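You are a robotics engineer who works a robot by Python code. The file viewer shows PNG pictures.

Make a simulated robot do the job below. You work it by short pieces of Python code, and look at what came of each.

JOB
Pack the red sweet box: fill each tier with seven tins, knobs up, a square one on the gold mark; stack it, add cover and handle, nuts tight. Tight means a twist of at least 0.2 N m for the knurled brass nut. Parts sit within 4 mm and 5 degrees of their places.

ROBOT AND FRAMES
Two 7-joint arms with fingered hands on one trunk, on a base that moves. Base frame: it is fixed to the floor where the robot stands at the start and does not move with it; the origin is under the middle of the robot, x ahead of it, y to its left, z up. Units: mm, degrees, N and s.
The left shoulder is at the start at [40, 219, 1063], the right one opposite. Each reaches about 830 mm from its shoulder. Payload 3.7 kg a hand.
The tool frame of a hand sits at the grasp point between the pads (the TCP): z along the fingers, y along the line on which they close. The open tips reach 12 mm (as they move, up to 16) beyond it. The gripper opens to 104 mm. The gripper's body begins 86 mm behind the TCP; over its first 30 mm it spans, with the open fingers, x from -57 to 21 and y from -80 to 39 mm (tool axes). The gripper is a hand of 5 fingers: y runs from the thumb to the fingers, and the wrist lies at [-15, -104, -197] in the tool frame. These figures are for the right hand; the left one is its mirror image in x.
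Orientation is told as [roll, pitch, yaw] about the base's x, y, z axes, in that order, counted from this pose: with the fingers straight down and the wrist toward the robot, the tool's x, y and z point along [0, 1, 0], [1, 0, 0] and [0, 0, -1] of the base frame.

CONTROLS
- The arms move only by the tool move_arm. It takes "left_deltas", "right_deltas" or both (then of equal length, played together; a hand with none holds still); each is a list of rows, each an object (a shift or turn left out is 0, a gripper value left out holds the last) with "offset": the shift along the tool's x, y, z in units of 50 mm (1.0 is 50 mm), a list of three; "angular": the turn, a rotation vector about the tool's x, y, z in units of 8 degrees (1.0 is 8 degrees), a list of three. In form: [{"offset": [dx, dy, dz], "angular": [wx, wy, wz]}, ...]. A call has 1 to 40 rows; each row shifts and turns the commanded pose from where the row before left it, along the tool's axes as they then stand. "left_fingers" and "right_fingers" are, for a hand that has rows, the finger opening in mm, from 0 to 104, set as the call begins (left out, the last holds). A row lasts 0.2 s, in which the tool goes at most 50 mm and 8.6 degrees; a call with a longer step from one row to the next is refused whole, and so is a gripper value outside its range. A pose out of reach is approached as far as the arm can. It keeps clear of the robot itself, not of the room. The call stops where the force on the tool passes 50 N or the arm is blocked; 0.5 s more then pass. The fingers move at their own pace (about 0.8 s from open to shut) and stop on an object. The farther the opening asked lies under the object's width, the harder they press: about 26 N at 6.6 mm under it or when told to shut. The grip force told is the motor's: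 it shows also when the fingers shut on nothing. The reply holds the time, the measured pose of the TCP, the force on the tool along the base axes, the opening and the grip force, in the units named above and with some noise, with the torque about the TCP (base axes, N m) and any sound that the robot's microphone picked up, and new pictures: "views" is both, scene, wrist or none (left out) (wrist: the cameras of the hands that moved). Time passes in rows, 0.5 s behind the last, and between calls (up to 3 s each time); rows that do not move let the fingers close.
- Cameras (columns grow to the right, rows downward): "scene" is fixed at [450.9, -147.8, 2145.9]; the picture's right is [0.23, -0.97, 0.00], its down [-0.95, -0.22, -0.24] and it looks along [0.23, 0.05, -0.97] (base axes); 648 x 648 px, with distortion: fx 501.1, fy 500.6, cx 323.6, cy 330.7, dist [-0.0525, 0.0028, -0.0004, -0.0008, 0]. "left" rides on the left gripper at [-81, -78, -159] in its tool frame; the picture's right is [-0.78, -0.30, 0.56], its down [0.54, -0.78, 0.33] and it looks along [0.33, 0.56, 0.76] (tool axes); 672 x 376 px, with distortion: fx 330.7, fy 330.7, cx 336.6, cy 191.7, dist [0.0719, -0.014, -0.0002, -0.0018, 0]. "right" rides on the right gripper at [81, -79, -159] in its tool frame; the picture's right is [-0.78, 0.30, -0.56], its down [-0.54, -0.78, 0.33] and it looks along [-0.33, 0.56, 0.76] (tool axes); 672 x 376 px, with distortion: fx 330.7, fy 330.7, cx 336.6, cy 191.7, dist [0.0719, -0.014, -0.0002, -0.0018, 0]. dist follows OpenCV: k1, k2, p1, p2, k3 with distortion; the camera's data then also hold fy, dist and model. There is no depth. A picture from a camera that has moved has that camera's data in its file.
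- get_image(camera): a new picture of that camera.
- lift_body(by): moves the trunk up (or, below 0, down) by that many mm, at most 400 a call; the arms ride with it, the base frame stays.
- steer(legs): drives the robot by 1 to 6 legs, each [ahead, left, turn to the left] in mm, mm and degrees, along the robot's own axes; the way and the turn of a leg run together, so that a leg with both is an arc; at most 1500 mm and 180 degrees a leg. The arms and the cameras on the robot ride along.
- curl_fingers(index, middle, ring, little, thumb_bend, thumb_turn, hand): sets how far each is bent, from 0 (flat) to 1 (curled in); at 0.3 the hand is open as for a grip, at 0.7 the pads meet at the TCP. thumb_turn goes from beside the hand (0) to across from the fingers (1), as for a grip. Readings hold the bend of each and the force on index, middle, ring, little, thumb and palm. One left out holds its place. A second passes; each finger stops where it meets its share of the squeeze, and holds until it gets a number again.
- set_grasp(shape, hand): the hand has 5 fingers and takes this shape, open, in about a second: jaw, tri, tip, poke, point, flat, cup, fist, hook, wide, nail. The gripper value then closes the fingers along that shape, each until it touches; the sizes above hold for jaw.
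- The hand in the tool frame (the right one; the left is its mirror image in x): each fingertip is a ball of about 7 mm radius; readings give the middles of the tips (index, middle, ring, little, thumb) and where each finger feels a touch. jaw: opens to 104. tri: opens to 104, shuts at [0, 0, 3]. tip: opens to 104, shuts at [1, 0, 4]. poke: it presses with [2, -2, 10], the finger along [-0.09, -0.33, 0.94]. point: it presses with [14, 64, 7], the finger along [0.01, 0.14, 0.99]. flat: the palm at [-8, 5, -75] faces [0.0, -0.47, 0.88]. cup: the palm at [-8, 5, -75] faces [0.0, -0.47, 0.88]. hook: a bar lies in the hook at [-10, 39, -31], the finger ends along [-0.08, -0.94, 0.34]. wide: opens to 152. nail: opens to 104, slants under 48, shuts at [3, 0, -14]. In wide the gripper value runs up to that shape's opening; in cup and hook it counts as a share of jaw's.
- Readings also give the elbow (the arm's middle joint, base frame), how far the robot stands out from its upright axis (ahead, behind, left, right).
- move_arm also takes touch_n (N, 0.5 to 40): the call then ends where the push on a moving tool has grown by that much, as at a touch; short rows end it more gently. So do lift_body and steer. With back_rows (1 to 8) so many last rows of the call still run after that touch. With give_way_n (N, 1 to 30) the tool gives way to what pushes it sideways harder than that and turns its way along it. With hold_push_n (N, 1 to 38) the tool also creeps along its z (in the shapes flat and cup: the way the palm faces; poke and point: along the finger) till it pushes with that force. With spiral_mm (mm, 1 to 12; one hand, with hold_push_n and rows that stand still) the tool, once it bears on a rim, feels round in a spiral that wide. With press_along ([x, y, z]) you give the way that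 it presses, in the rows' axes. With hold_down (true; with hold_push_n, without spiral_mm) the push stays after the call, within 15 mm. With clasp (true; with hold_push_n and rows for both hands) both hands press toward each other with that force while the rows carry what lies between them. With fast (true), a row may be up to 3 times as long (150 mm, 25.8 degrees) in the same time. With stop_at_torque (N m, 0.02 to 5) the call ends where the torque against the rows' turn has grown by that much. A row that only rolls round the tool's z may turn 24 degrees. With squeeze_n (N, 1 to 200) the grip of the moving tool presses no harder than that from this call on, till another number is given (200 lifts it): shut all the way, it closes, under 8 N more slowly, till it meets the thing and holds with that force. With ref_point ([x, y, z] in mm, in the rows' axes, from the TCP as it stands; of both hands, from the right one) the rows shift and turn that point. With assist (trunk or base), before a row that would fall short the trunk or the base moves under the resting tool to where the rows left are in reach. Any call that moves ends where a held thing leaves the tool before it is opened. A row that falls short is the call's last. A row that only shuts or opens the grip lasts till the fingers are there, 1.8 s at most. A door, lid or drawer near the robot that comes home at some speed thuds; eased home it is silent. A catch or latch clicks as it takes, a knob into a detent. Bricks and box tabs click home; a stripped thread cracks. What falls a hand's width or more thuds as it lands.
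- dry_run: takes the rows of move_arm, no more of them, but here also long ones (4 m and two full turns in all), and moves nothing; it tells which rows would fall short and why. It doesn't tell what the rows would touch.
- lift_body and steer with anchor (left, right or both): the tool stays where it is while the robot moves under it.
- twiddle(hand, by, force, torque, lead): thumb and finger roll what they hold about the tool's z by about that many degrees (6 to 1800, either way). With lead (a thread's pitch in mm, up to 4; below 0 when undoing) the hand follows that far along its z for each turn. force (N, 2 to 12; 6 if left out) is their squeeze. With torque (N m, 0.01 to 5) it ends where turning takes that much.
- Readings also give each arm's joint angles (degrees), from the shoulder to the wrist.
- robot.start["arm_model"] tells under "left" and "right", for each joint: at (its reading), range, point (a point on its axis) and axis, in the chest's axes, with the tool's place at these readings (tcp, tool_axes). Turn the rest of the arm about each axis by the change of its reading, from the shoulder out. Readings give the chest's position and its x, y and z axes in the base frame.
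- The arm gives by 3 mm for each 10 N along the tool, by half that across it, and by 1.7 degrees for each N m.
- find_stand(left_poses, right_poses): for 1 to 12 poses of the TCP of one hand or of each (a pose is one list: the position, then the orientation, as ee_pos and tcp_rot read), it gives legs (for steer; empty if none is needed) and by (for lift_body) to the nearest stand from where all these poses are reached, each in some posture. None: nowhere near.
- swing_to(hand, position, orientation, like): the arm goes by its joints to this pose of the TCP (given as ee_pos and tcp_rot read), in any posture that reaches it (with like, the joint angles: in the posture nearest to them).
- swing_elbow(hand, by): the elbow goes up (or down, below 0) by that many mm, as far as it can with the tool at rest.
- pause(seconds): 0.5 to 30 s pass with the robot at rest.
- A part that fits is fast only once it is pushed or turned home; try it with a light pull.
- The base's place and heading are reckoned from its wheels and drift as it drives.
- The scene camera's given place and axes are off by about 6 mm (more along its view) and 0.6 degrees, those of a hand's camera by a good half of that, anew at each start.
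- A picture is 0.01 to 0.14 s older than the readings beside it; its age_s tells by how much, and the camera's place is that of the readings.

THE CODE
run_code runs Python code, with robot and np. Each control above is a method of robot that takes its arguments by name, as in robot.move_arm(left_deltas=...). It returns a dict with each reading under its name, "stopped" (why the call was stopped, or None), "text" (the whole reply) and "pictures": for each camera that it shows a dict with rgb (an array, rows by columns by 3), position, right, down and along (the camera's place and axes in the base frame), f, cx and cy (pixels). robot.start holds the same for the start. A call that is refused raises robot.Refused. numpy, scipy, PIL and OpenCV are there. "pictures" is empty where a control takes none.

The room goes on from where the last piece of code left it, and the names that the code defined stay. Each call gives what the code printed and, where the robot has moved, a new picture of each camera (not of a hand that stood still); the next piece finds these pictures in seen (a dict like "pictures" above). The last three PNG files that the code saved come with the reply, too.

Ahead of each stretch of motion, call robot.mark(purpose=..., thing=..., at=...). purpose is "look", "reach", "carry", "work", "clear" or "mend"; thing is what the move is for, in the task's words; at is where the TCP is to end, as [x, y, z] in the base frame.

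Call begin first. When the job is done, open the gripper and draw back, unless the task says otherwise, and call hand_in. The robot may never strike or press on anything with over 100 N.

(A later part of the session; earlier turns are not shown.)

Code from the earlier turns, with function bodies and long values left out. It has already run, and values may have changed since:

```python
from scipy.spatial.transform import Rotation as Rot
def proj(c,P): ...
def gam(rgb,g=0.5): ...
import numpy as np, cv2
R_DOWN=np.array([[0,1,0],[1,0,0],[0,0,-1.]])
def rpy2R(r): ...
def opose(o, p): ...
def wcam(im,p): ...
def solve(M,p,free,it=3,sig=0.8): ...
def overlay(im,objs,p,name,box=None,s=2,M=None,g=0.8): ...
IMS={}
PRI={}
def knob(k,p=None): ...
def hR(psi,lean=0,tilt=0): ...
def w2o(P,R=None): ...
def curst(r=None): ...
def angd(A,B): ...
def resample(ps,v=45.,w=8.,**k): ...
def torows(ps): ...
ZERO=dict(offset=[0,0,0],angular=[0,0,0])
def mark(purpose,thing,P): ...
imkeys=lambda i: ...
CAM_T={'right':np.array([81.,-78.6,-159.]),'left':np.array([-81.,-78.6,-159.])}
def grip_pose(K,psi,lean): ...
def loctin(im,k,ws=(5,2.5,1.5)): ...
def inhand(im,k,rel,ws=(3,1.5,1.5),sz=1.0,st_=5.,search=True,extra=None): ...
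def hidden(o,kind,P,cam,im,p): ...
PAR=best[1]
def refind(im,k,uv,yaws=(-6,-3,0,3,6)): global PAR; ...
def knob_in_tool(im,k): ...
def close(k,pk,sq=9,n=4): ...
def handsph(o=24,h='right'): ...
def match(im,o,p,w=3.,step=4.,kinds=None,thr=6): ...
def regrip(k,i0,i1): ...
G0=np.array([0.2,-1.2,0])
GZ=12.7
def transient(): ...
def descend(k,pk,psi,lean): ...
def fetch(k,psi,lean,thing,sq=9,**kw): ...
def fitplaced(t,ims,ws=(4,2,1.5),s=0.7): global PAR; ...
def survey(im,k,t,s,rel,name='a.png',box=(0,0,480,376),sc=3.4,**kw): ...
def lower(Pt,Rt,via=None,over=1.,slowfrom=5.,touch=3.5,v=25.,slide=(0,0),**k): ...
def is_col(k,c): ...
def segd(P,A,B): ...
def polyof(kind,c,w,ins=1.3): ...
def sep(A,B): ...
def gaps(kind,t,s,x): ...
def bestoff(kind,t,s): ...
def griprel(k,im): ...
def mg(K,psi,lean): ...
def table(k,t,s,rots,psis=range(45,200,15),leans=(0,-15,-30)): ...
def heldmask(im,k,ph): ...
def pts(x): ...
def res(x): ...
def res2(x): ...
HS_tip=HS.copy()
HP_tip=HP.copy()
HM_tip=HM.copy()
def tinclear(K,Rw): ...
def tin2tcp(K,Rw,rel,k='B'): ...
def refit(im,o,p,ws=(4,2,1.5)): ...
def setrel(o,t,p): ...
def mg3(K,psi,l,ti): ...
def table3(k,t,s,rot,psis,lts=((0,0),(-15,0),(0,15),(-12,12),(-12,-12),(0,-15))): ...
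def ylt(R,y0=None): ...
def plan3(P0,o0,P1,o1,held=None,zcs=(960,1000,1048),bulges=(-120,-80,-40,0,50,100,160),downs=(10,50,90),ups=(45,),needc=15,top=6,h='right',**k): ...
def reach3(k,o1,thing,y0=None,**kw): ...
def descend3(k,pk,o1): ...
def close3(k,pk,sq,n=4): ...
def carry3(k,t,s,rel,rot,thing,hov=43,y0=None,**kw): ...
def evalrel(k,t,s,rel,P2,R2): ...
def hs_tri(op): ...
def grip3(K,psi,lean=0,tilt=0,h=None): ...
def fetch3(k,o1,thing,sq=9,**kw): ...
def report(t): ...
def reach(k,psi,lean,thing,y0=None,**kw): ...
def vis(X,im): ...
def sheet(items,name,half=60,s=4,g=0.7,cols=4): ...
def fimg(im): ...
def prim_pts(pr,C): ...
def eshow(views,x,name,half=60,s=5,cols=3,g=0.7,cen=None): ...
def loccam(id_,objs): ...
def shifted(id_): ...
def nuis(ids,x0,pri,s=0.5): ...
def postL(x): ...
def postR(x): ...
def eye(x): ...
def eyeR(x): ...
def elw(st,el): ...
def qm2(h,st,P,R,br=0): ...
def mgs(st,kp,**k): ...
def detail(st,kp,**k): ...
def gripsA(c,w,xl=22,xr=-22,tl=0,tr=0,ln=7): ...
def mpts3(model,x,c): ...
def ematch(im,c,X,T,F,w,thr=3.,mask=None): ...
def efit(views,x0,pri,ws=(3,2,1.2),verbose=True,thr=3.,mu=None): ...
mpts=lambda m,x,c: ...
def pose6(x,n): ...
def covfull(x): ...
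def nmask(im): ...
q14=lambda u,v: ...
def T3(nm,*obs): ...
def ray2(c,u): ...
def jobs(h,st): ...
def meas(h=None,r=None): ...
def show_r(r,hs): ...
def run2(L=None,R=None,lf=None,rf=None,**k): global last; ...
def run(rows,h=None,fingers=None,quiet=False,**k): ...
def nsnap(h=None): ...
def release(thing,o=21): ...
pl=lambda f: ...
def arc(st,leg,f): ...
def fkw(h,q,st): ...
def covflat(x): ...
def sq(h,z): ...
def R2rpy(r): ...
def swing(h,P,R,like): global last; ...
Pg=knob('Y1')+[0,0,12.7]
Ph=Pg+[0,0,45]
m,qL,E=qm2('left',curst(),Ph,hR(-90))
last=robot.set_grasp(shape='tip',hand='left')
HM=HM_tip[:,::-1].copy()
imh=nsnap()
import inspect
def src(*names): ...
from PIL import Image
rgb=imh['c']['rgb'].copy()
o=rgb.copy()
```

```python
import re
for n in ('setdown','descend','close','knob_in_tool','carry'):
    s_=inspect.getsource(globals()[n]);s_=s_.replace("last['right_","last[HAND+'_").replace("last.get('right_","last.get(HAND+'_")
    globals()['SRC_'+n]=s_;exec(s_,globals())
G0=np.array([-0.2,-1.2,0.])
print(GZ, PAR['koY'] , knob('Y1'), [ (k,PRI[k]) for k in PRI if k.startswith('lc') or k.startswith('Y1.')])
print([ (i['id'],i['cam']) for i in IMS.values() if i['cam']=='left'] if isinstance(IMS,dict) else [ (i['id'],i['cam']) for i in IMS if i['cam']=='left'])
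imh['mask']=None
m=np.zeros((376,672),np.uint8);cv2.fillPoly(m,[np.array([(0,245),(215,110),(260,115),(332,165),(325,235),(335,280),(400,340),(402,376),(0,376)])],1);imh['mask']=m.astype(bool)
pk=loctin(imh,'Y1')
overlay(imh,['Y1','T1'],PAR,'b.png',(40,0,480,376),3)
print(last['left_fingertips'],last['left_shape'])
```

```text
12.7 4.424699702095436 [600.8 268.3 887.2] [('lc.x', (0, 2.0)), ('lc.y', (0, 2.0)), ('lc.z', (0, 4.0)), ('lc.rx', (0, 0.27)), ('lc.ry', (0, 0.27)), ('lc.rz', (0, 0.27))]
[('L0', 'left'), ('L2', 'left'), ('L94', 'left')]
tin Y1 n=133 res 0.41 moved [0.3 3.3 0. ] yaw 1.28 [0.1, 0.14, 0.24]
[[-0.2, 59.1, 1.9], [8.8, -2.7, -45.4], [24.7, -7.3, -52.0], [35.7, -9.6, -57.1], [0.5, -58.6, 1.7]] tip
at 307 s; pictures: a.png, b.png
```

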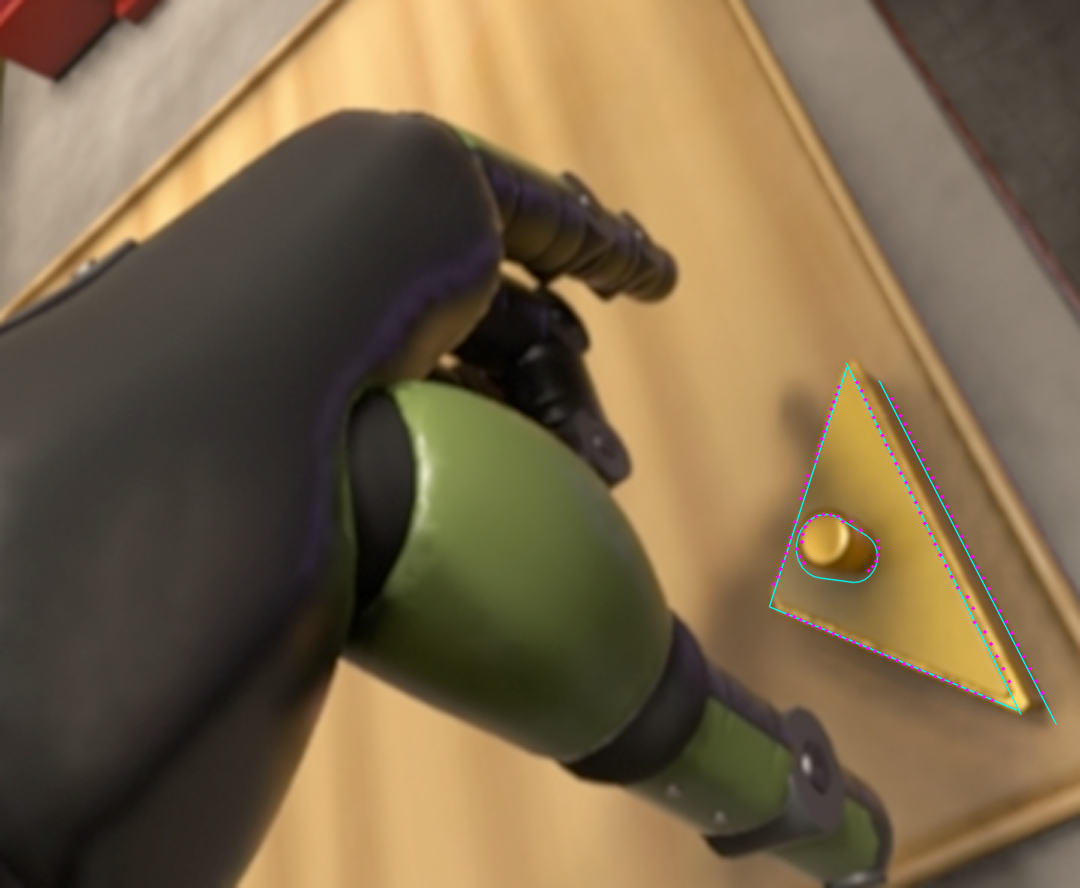

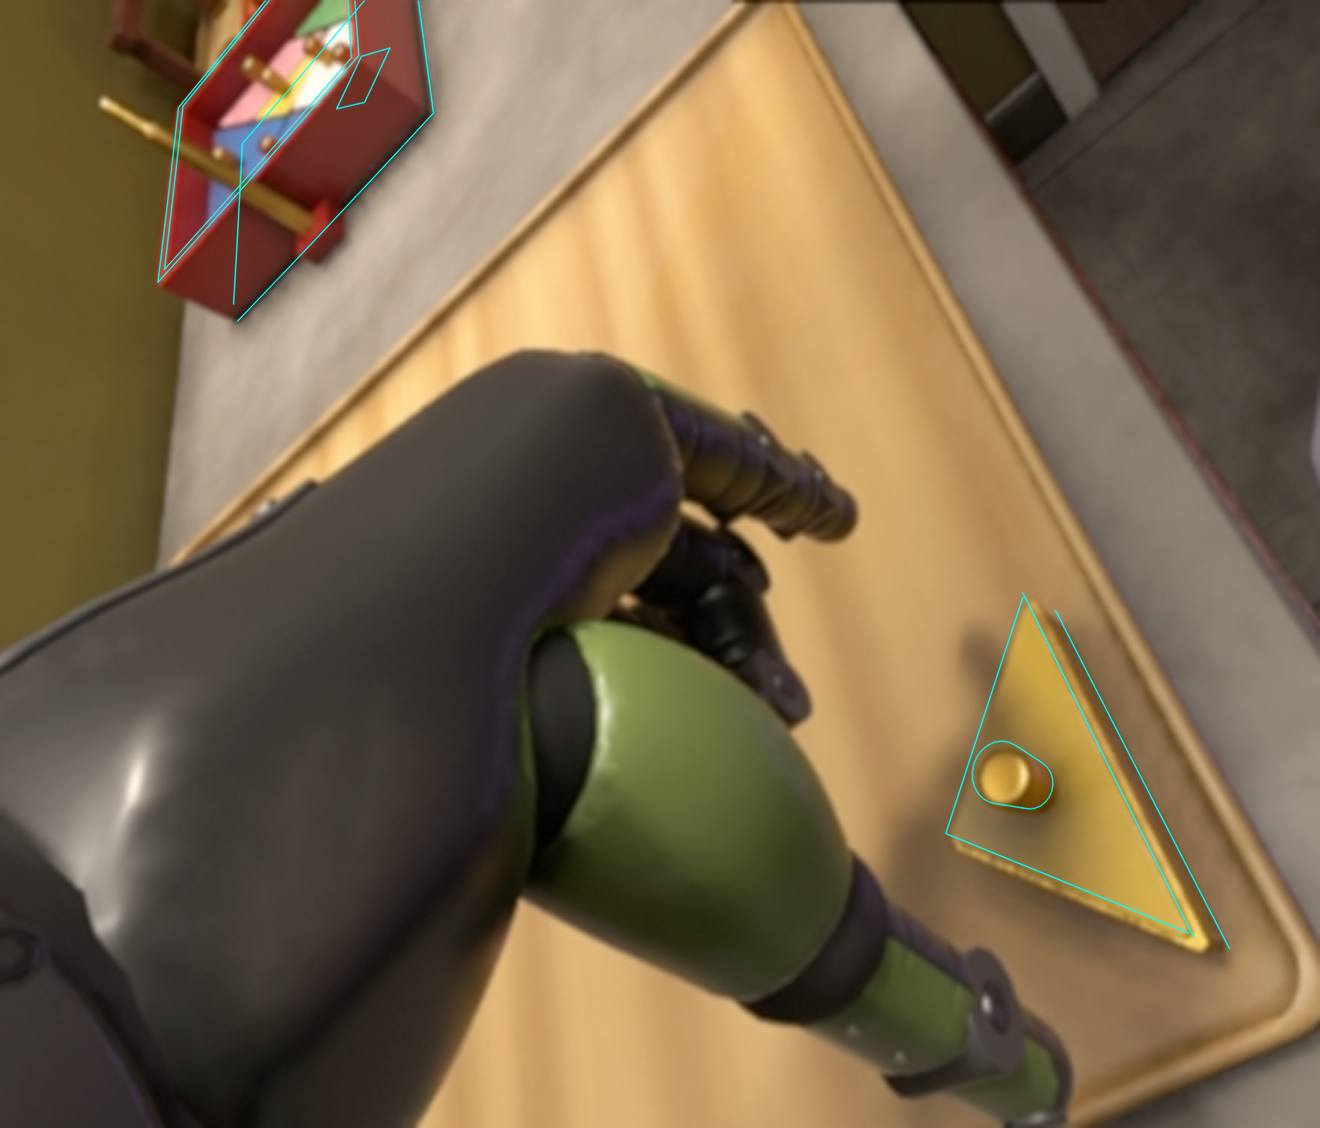

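```python
def tipov(im,name,box,sc=6,p=None,g=0.55):
    p=p or PAR;h=im['cam'];P,R=meas(h,im['r']);pp=dict(p)
    for f in imkeys(im['id']): pp[f]=0.
    cam=wcam(im,pp);rgb=im['c']['rgb'];x0,y0,x1,y1=box
    I=cv2.resize(gam(rgb[y0:y1,x0:x1],g),None,fx=sc,fy=sc,interpolation=cv2.INTER_CUBIC)
    for t in im['r'][h+'_fingertips']:
        X=P+R@np.array(t);C=P+R@CAM_T[h];d=X-C;d/=np.linalg.norm(d);u=np.cross(d,[0,0,1.]);u/=np.linalg.norm(u);v=np.cross(d,u)
        a=np.linspace(0,2*np.pi,60);uv=proj(cam,X+7*(np.outer(np.cos(a),u)+np.outer(np.sin(a),v)))
        cv2.polylines(I,[((uv+0.5-[x0,y0])*sc).astype(np.int32)],True,(0,255,255),1,cv2.LINE_AA)
    if name: Image.fromarray(I).save(name)
    return I
try:
    I=tipov(imh,'a.png',(250,130,420,376),5)
except Exception as e:
    import traceback;traceback.print_exc()
ims=list(IMS.values()) if isinstance(IMS,dict) else IMS
c=[i for i in ims if i['cam']=='right' and i.get('r') and i['r'].get('right_shape')=='tip']
print([(i['id'],round(i['r']['right_fingertips'][0][1])) for i in c])
```

```text
[('R1', 58), ('R2', 58), ('R3', 19), ('R4', 15), ('R5', 10), ('R6', 10), ('R7', 10), ('R11', 19), ('R12', 9), ('R13', 10), ('R14', 9), ('R15', 9), ('R16', 20), ('R17', 11), ('R18', 12), ('R19', 12), ('R20', 12), ('R21', 20), ('R22', 3), ('R23', 20), ('R24', 12), ('R25', 12), ('R26', 10), ('R27', 20), ('R28', 20), ('R29', 11), ('R30', 11), ('R31', 11), ('R32', 20), ('R33', 20), ('R34', 10), ('R35', 10), ('R36', 10), ('R37', 19), ('R38', 19), ('R39', 9), ('R40', 9), ('R41', 9), ('R42', 9), ('R43', 20), ('R44', 20), ('R45', 20), ('R46', 10), ('R47', 9), ('R48', 11), ('R49', 20), ('R50', 20), ('R51', 10), ('R52', 5), ('R80', 58), ('R81', 16), ('R82', 10), ('R83', 10), ('R84', 10), ('R85', 10), ('R86', 10), ('R87', 20), ('R88', 20), ('R89',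 10), ('R90', 11), ('R91', 11), ('R92', 11), ('R93', 16)]
at 307 s; pictures: a.png
```

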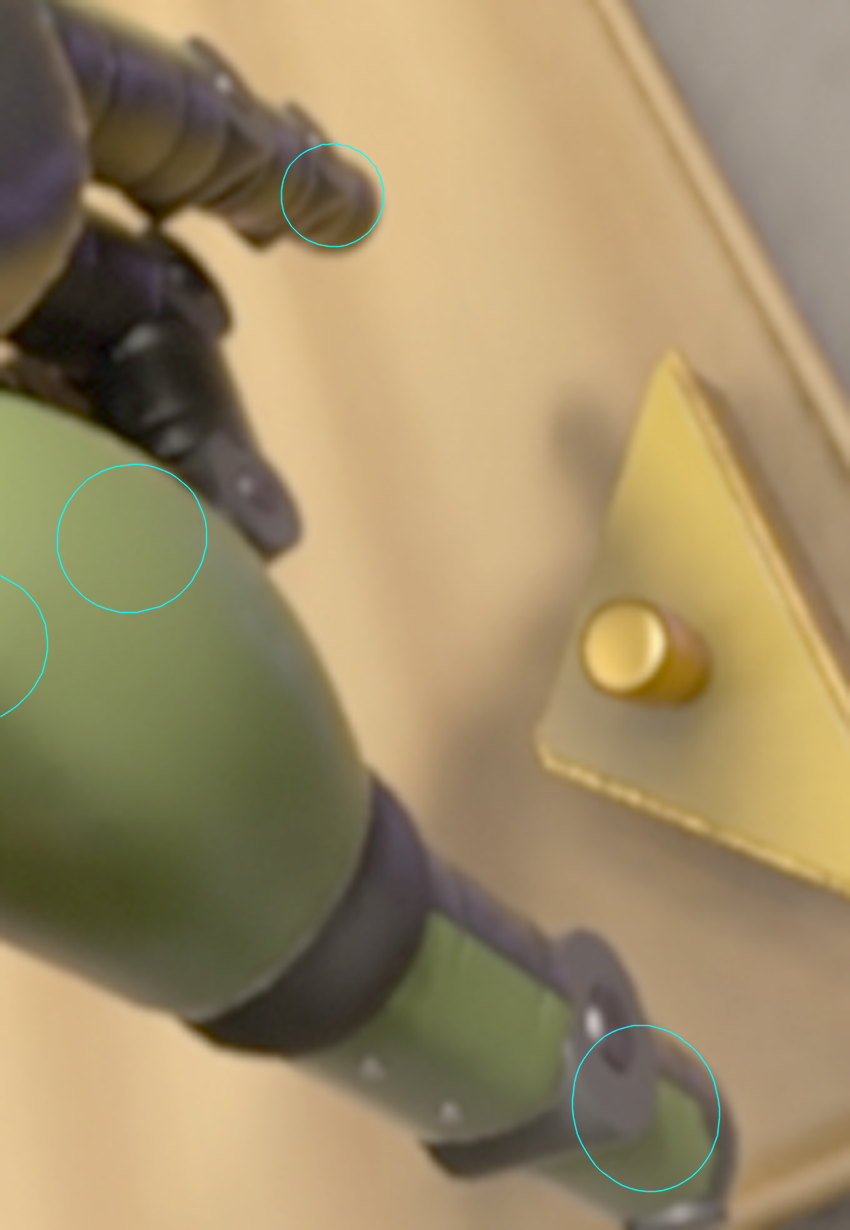

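```python
byid={i['id']:i for i in ims}
r80=byid['R80'];print(r80['r']['right_fingertips'],imh['r']['left_fingertips'])
print(byid['R1']['r']['right_fingertips'])
A=tipov(imh,None,(0,90,420,376),3.5);B=tipov(r80,None,(252,90,672,376),3.5)[:,::-1]
Image.fromarray(np.vstack([A,B])).save('a.png')
```

```text
[[0.7, 57.8, 2.7], [-9.3, -5.4, -43.3], [-24.9, -7.0, -54.5], [-35.7, -8.5, -62.1], [0.9, -59.1, 2.6]] [[-0.2, 59.1, 1.9], [8.8, -2.7, -45.4], [24.7, -7.3, -52.0], [35.7, -9.6, -57.1], [0.5, -58.6, 1.7]]
[[1.4, 58.3, 2.3], [-8.5, -3.8, -46.6], [-25.9, -8.2, -55.3], [-36.7, -9.5, -62.0], [0.3, -60.5, 1.9]]
at 307 s; pictures: none, as the robot has not moved
```

View a.png

```text
The path a.png is not an absolute path, it should start with `/`. Maybe you meant /a.png?
```

```python
import os;print(os.getcwd(),A.shape,B.shape)
Image.fromarray(np.ascontiguousarray(np.vstack([A,B]))).resize((1176,1601)).save('c.png')
```

```text
/workdir/runs/start0 (1001, 1470, 3) (1001, 1470, 3)
at 307 s; pictures: c.png
```

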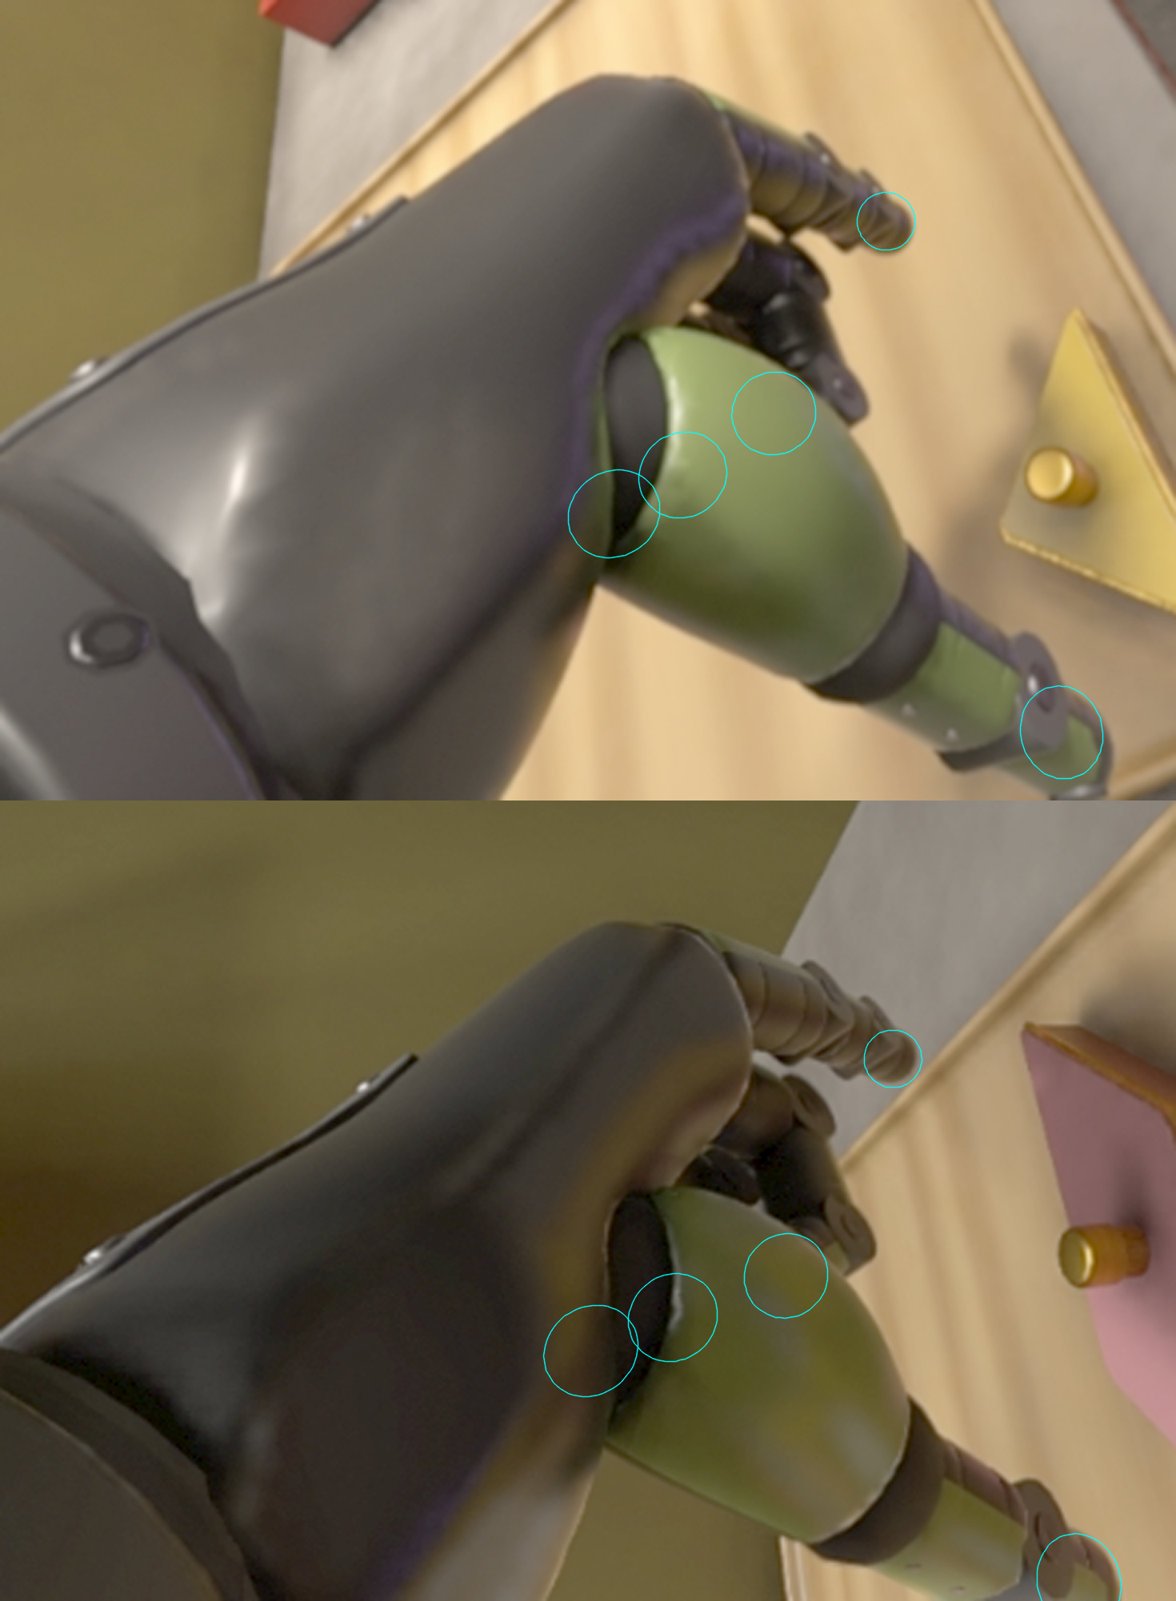

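```python
def shm(m,dx,dy):
    return cv2.warpAffine(m.astype(np.uint8),np.float32([[1,0,dx],[0,1,dy]]),(672,376),borderMode=cv2.BORDER_REPLICATE).astype(bool)
def leftmask(m):
    f=np.ascontiguousarray(m[:,::-1]);a=shm(f,-2,-14);b=shm(f,-3,-24);b[:,240:]=False;return a|b
HM_L,HP_L=leftmask(HM_tip),leftmask(HP_tip);HM,HP=HM_L,HP_L
k='Y1'
for f in 'abw': PAR[k+'.'+f]=pk[k+'.'+f]
Pg,Rg=grip_pose(knob(k),-90,0);P,R=meas();print(P,Pg,angd(R,Rg))
ps=resample([(P,R),(Pg+[0,0,20],Rg),(Pg+[0,0,.5],Rg)],12,3,e0=.4,e1=.2,acc=.4)
mark('reach','small yellow tin',Pg)
run(torows(ps),fingers=25);print('at knob err',meas()[0]-Pg)
im=nsnap();im['notbot']=True;v,pk=knob_in_tool(im,k)
r88=byid['R88']
A=tipov(im,None,(250,150,420,330),5);B=tipov(r88,None,(252,165,422,345),5)[:,::-1]
Image.fromarray(np.hstack([A,B])).save('b.png')
```

```text
[599.6 268.5 945.3] [601.2 270.4 899.9] 0.43779679720710846
L t=309.0 P [602.4 269.9 900.4] ylt [-90.5   0.2  -0.3] F [-0.5, 0.2, 0.7] M [0.03, -0.01, -0.01] open 26.8 grip 12.2 [0.1, 0.0, 0.0, 0.0, 0.0, 0.0] q [85, 30, -94, 82, 123, -71, -77] elb [ 341.  473. 1130.]
at knob err [ 1.2 -0.6  0.5]
knob in tool [-2.1 -5.   3.2] tips above lid 10.0 n 50 res 0.59 tips [-1.6, 17.4, 4.8] [0.1, -21.5, 2.6]
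at 309 s; pictures: scene, left, a.png, b.png
```

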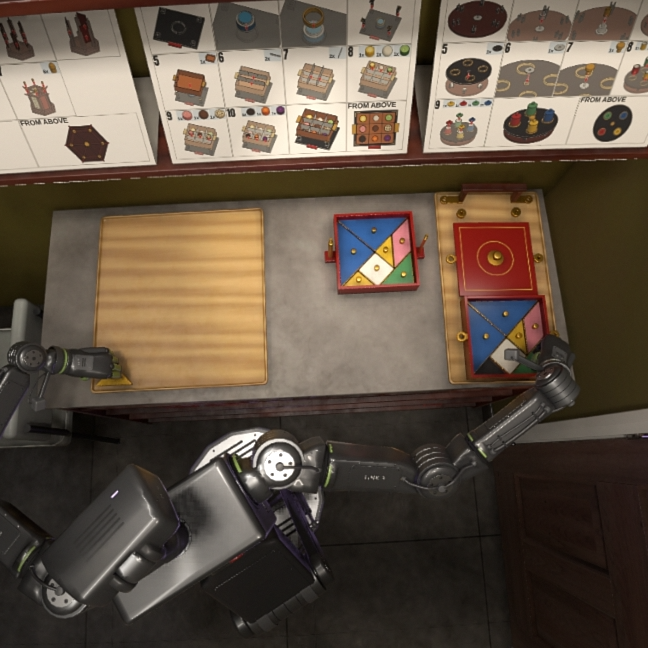

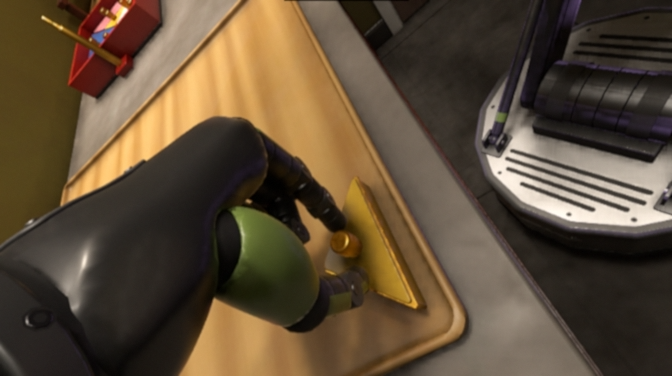

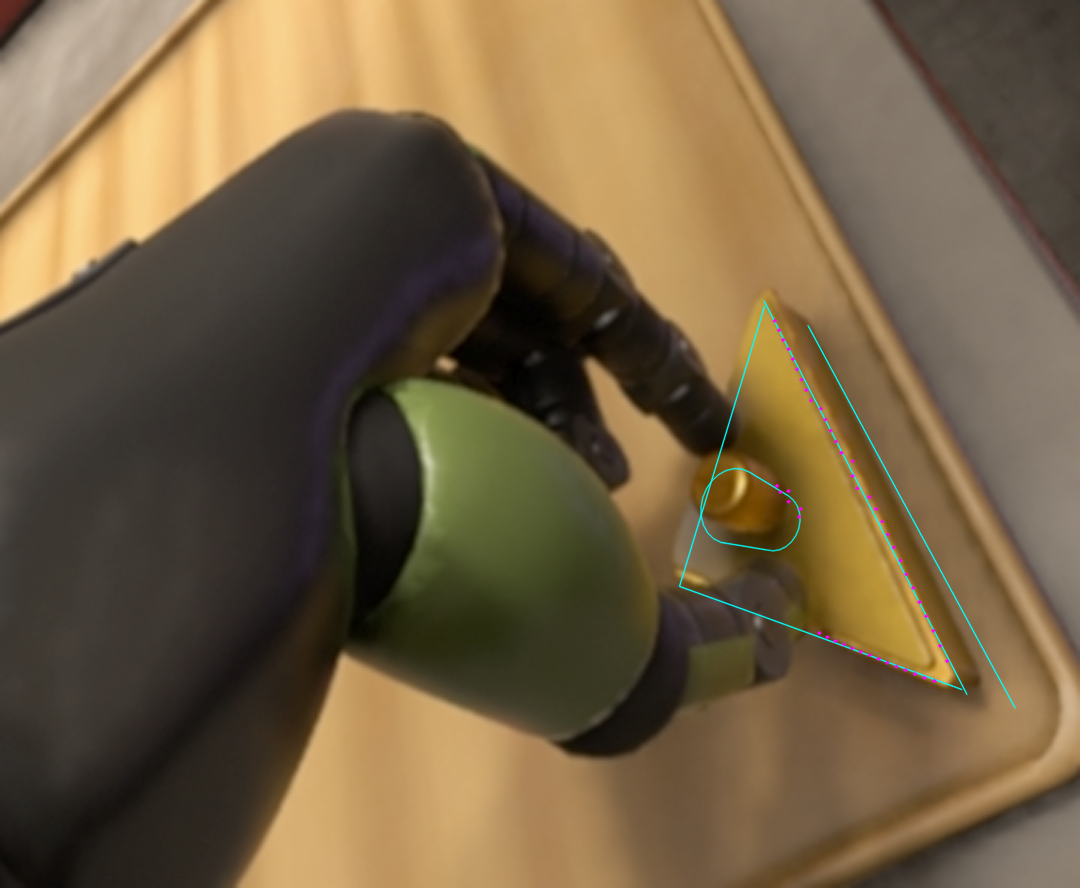

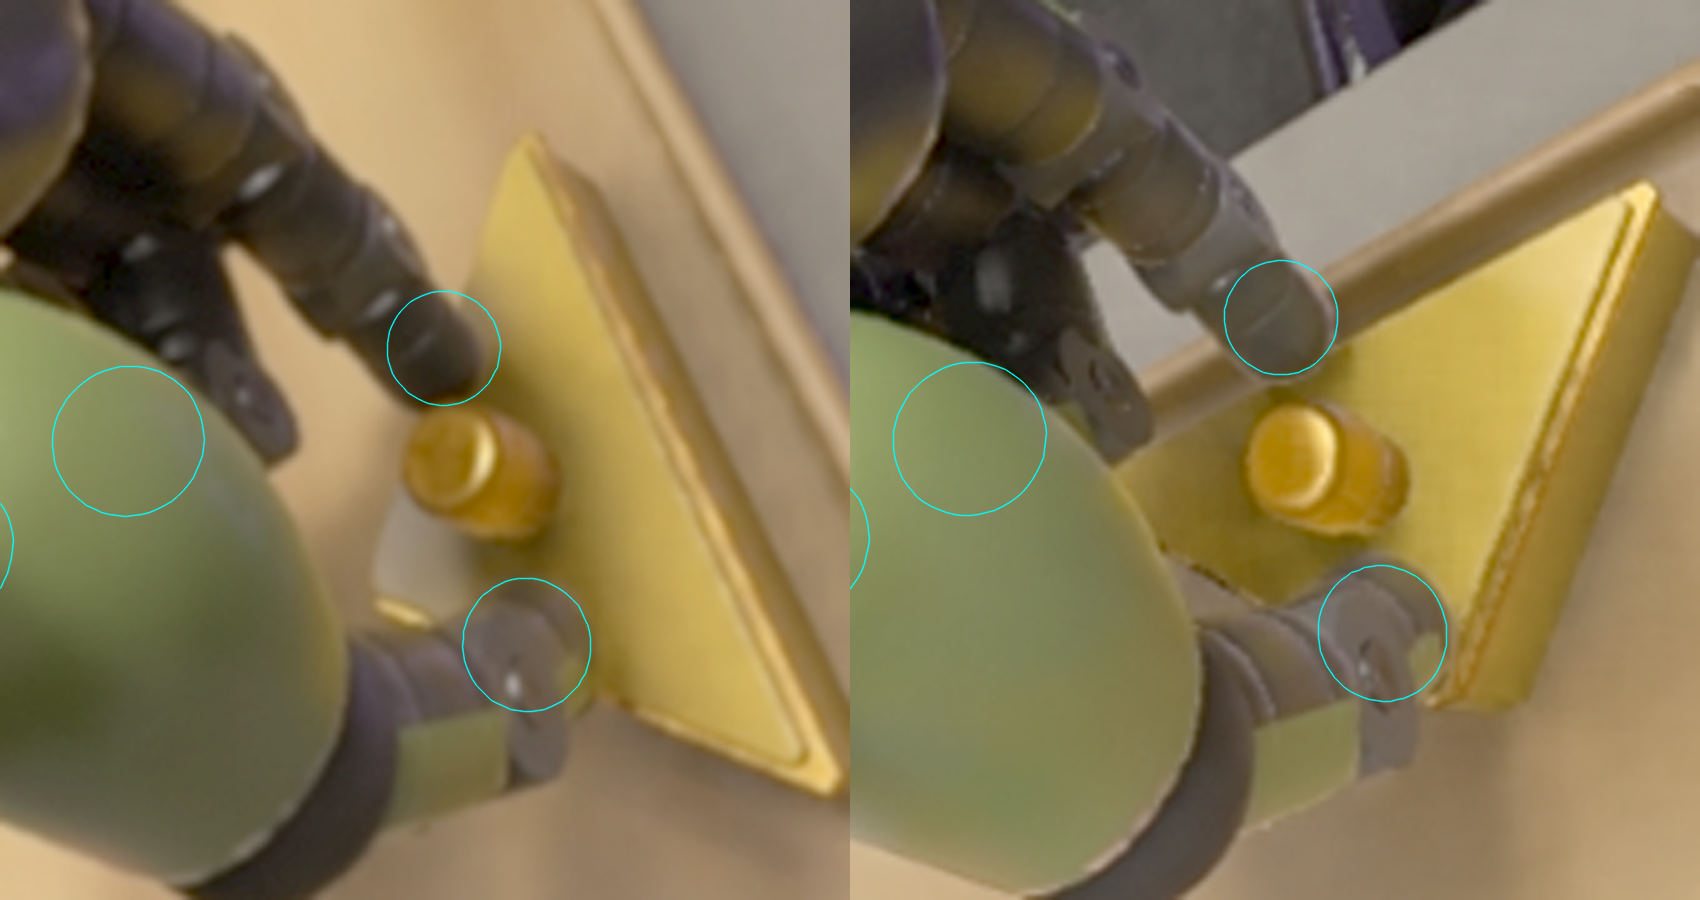

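```python
im=nsnap();im['notbot']=True
m=np.zeros((376,672),np.uint8);cv2.fillPoly(m,[np.array([(0,245),(215,110),(260,115),(320,175),(347,210),(347,226),(330,232),(322,272),(345,270),(352,262),(368,268),(372,292),(362,312),(320,335),(200,376),(0,376)])],1);im['mask']=m.astype(bool)
best=[]
for da in(-2,0,2):
  for db in(-4,-2,0):
    p=dict(PAR);p['Y1.a']+=da;p['Y1.b']+=db;ks=['Y1.a','Y1.b','Y1.w']
    for w in (3,2,1.5):
        M_=[(im,'Y1',match(im,'Y1',p,w=w,step=2))];p,sd_,r=solve(M_,p,ks)
    best.append(((1/(1+(r/0.4)**2)).sum(),p,M_,r))
best.sort(key=lambda x:-x[0]);P,R=meas()
for s_,p,M_,r in best[:5]: print(round(s_,1),len(r),np.std(r).round(2),knob('Y1',p),round(p['Y1.w'],2),R.T@(knob('Y1',p)-P))
s_,pk,M_,r=best[0];overlay(im,['Y1'],pk,'a.png',(280,150,450,330),6,M_,g=0.6)
print(PRI['Y1.a'],PRI['Y1.b'],PRI['Y1.w'],PRI.get('Y1.z'))
```

```text
47.9 82 0.43 [601.9 269.7 887.2] 0.9 [-0.6  0.1 13.2]
47.6 84 0.52 [601.5 270.4 887.2] 1.76 [-1.  -0.6 13.2]
47.5 83 0.52 [601.5 270.4 887.2] 1.8 [-1.  -0.6 13.2]
45.0 62 0.45 [599.4 267.7 887.2] 1.02 [-3.1  2.1 13.2]
44.0 60 0.4 [599.4 267.8 887.2] 1.02 [-3.   2.  13.2]
Traceback (most recent call last):
  File "code166", line 13, in <module>
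    print(PRI['Y1.a'],PRI['Y1.b'],PRI['Y1.w'],PRI.get('Y1.z'))
          ~~~^^^^^^^^
KeyError: 'Y1.a'
at 309 s; pictures: a.png
```

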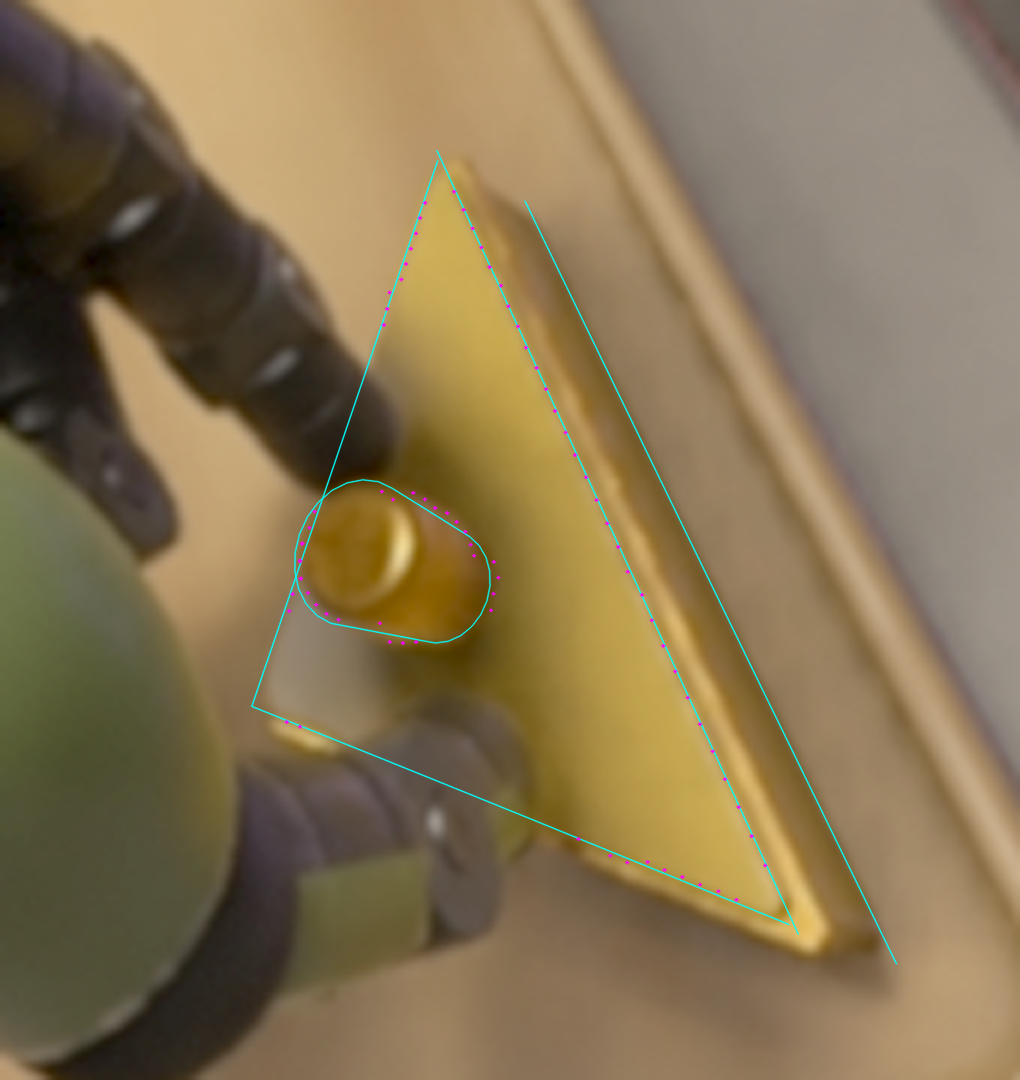

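```python
pk=best[1][1]
for f in 'abw': PAR[k+'.'+f]=pk[k+'.'+f]
P,R=meas();d=R@[-0.7,0.5,0]+[0,0,-0.3]
run(torows([(P,R),(P+d,R)])+[ZERO]*3,fingers=0,squeeze_n=8)
print('touch',last.get('left_touch'),last['left_fingertips'][0],last['left_fingertips'][4],last['left_finger forces'])
im=nsnap();im['notbot']=True;P,R=meas();Rw,t=opose(k,PAR)
rel=inhand(im,k,(R.T@(t-P),R.T@Rw),sz=0.6,st_=0.6,search=False);overlay(im,[k+'_h'],inhand.p,'b.png',(280,150,450,330),6,inhand.M,g=0.6)
```

```text
L t=311.1 P [601.7 269.9 898.8] ylt [-90.5   0.2  -0.3] F [0.15, 0.13, 0.22] M [-0.02, -0.02, -0.03] open 9.4 grip 3.1 [3.2, 0.0, 0.0, 0.0, 3.5, 0.0] q [85, 30, -94, 82, 123, -70, -76] elb [ 341.  473. 1130.]
touch [[-0.8, 4.6, 3.7], None, None, None, [-1.8, -9.2, 3.5]] [-0.7, 9.5, 3.8] [-0.2, -15.0, 3.4] [3.2, 0.0, 0.0, 0.0, 3.5, 0.0]
in hand n=75 res 0.61 dyaw 0.58 tilt -0.5 -0.3 knob in tool [-2.  -5.4 11.1] sd [0.2, 0.22, 0.46, 0.23, 0.45, 0.52]
at 311 s; pictures: scene, left, b.png
```

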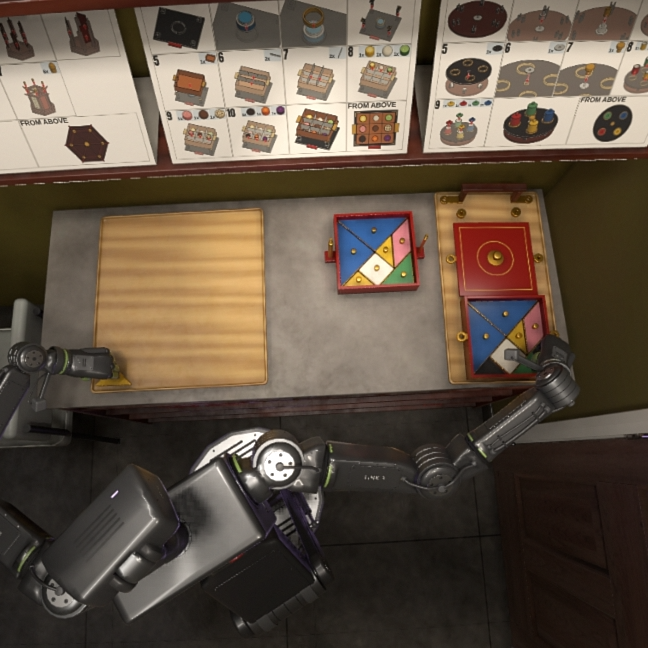

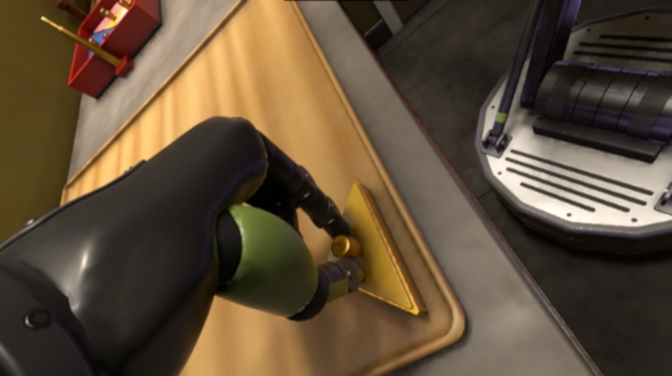

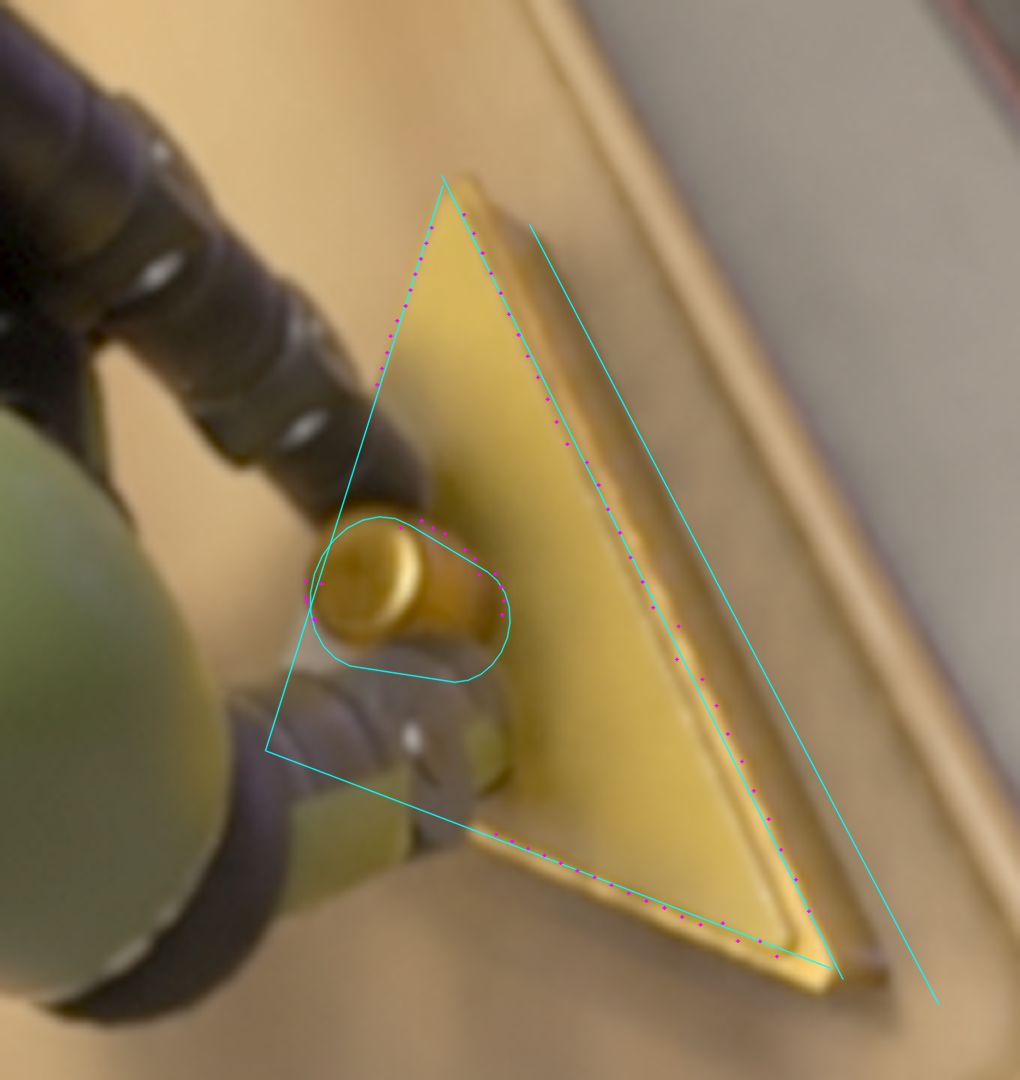

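```python
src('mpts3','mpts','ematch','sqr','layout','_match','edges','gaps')
im=nsnap();im['notbot']=True;imG=im
r89=byid['R89']
A=cv2.resize(gam(im['c']['rgb'][160:330,290:450],0.6),None,fx=5.5,fy=5.5,interpolation=cv2.INTER_CUBIC)
B=cv2.resize(gam(np.ascontiguousarray(r89['c']['rgb'][:,::-1])[165:335,290:450],0.6),None,fx=5.5,fy=5.5,interpolation=cv2.INTER_CUBIC)
Image.fromarray(np.hstack([A,B])).save('a.png')
```

```text
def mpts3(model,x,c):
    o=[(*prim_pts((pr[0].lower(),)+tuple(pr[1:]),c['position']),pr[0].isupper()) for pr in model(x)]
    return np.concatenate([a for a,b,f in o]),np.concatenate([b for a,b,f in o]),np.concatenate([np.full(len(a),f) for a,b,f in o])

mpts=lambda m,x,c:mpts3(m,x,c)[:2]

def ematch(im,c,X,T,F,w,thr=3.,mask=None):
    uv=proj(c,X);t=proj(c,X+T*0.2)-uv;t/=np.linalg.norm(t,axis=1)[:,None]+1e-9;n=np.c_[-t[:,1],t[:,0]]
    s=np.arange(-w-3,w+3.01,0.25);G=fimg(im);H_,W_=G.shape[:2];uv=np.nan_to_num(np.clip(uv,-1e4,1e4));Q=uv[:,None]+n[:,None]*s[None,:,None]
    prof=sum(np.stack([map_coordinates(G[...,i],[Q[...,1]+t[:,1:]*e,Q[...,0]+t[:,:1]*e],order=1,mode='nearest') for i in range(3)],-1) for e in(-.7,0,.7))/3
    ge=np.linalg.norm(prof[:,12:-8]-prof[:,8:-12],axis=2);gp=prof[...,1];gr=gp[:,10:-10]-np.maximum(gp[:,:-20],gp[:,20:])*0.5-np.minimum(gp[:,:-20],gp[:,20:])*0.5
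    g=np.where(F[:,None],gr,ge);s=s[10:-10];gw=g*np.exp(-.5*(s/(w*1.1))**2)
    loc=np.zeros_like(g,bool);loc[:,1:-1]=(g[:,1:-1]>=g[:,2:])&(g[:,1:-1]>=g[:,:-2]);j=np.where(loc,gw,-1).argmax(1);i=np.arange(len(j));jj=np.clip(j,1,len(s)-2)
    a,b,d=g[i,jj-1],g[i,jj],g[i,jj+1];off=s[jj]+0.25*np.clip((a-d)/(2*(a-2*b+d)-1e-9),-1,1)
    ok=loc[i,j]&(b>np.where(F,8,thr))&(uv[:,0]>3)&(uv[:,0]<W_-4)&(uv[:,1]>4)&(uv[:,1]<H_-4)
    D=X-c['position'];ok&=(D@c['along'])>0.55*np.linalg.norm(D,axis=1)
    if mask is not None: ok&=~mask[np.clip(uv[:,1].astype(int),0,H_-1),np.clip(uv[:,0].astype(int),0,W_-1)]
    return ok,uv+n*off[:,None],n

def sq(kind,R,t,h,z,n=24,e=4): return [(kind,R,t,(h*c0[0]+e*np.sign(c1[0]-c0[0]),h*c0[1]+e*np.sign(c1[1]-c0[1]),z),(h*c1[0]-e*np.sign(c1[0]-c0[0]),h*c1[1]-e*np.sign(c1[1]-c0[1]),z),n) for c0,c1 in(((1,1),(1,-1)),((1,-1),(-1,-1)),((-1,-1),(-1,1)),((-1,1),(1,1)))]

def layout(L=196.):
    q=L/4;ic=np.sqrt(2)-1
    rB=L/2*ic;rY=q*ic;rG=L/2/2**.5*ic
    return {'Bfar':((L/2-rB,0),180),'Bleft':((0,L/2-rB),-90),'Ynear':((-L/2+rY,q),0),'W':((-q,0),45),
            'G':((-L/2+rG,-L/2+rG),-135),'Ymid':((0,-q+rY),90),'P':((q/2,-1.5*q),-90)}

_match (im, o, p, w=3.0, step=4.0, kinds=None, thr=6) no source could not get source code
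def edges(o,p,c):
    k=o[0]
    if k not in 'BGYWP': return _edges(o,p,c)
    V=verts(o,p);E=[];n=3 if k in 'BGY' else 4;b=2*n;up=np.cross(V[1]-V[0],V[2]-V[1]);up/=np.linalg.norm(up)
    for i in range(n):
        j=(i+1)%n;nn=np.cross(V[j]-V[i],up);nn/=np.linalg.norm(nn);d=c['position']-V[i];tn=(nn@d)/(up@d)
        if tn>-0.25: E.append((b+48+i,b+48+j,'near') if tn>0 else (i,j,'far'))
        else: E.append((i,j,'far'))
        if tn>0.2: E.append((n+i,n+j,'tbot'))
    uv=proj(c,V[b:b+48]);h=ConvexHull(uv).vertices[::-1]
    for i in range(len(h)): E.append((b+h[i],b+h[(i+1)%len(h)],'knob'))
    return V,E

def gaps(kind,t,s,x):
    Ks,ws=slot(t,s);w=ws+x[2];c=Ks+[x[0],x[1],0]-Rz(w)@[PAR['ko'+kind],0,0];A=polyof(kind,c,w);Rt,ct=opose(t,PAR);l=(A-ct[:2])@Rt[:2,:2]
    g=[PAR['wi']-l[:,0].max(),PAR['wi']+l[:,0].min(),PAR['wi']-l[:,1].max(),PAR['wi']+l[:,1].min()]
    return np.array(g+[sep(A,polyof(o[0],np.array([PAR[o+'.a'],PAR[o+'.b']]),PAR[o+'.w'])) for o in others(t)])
at 311 s; pictures: a.png
```

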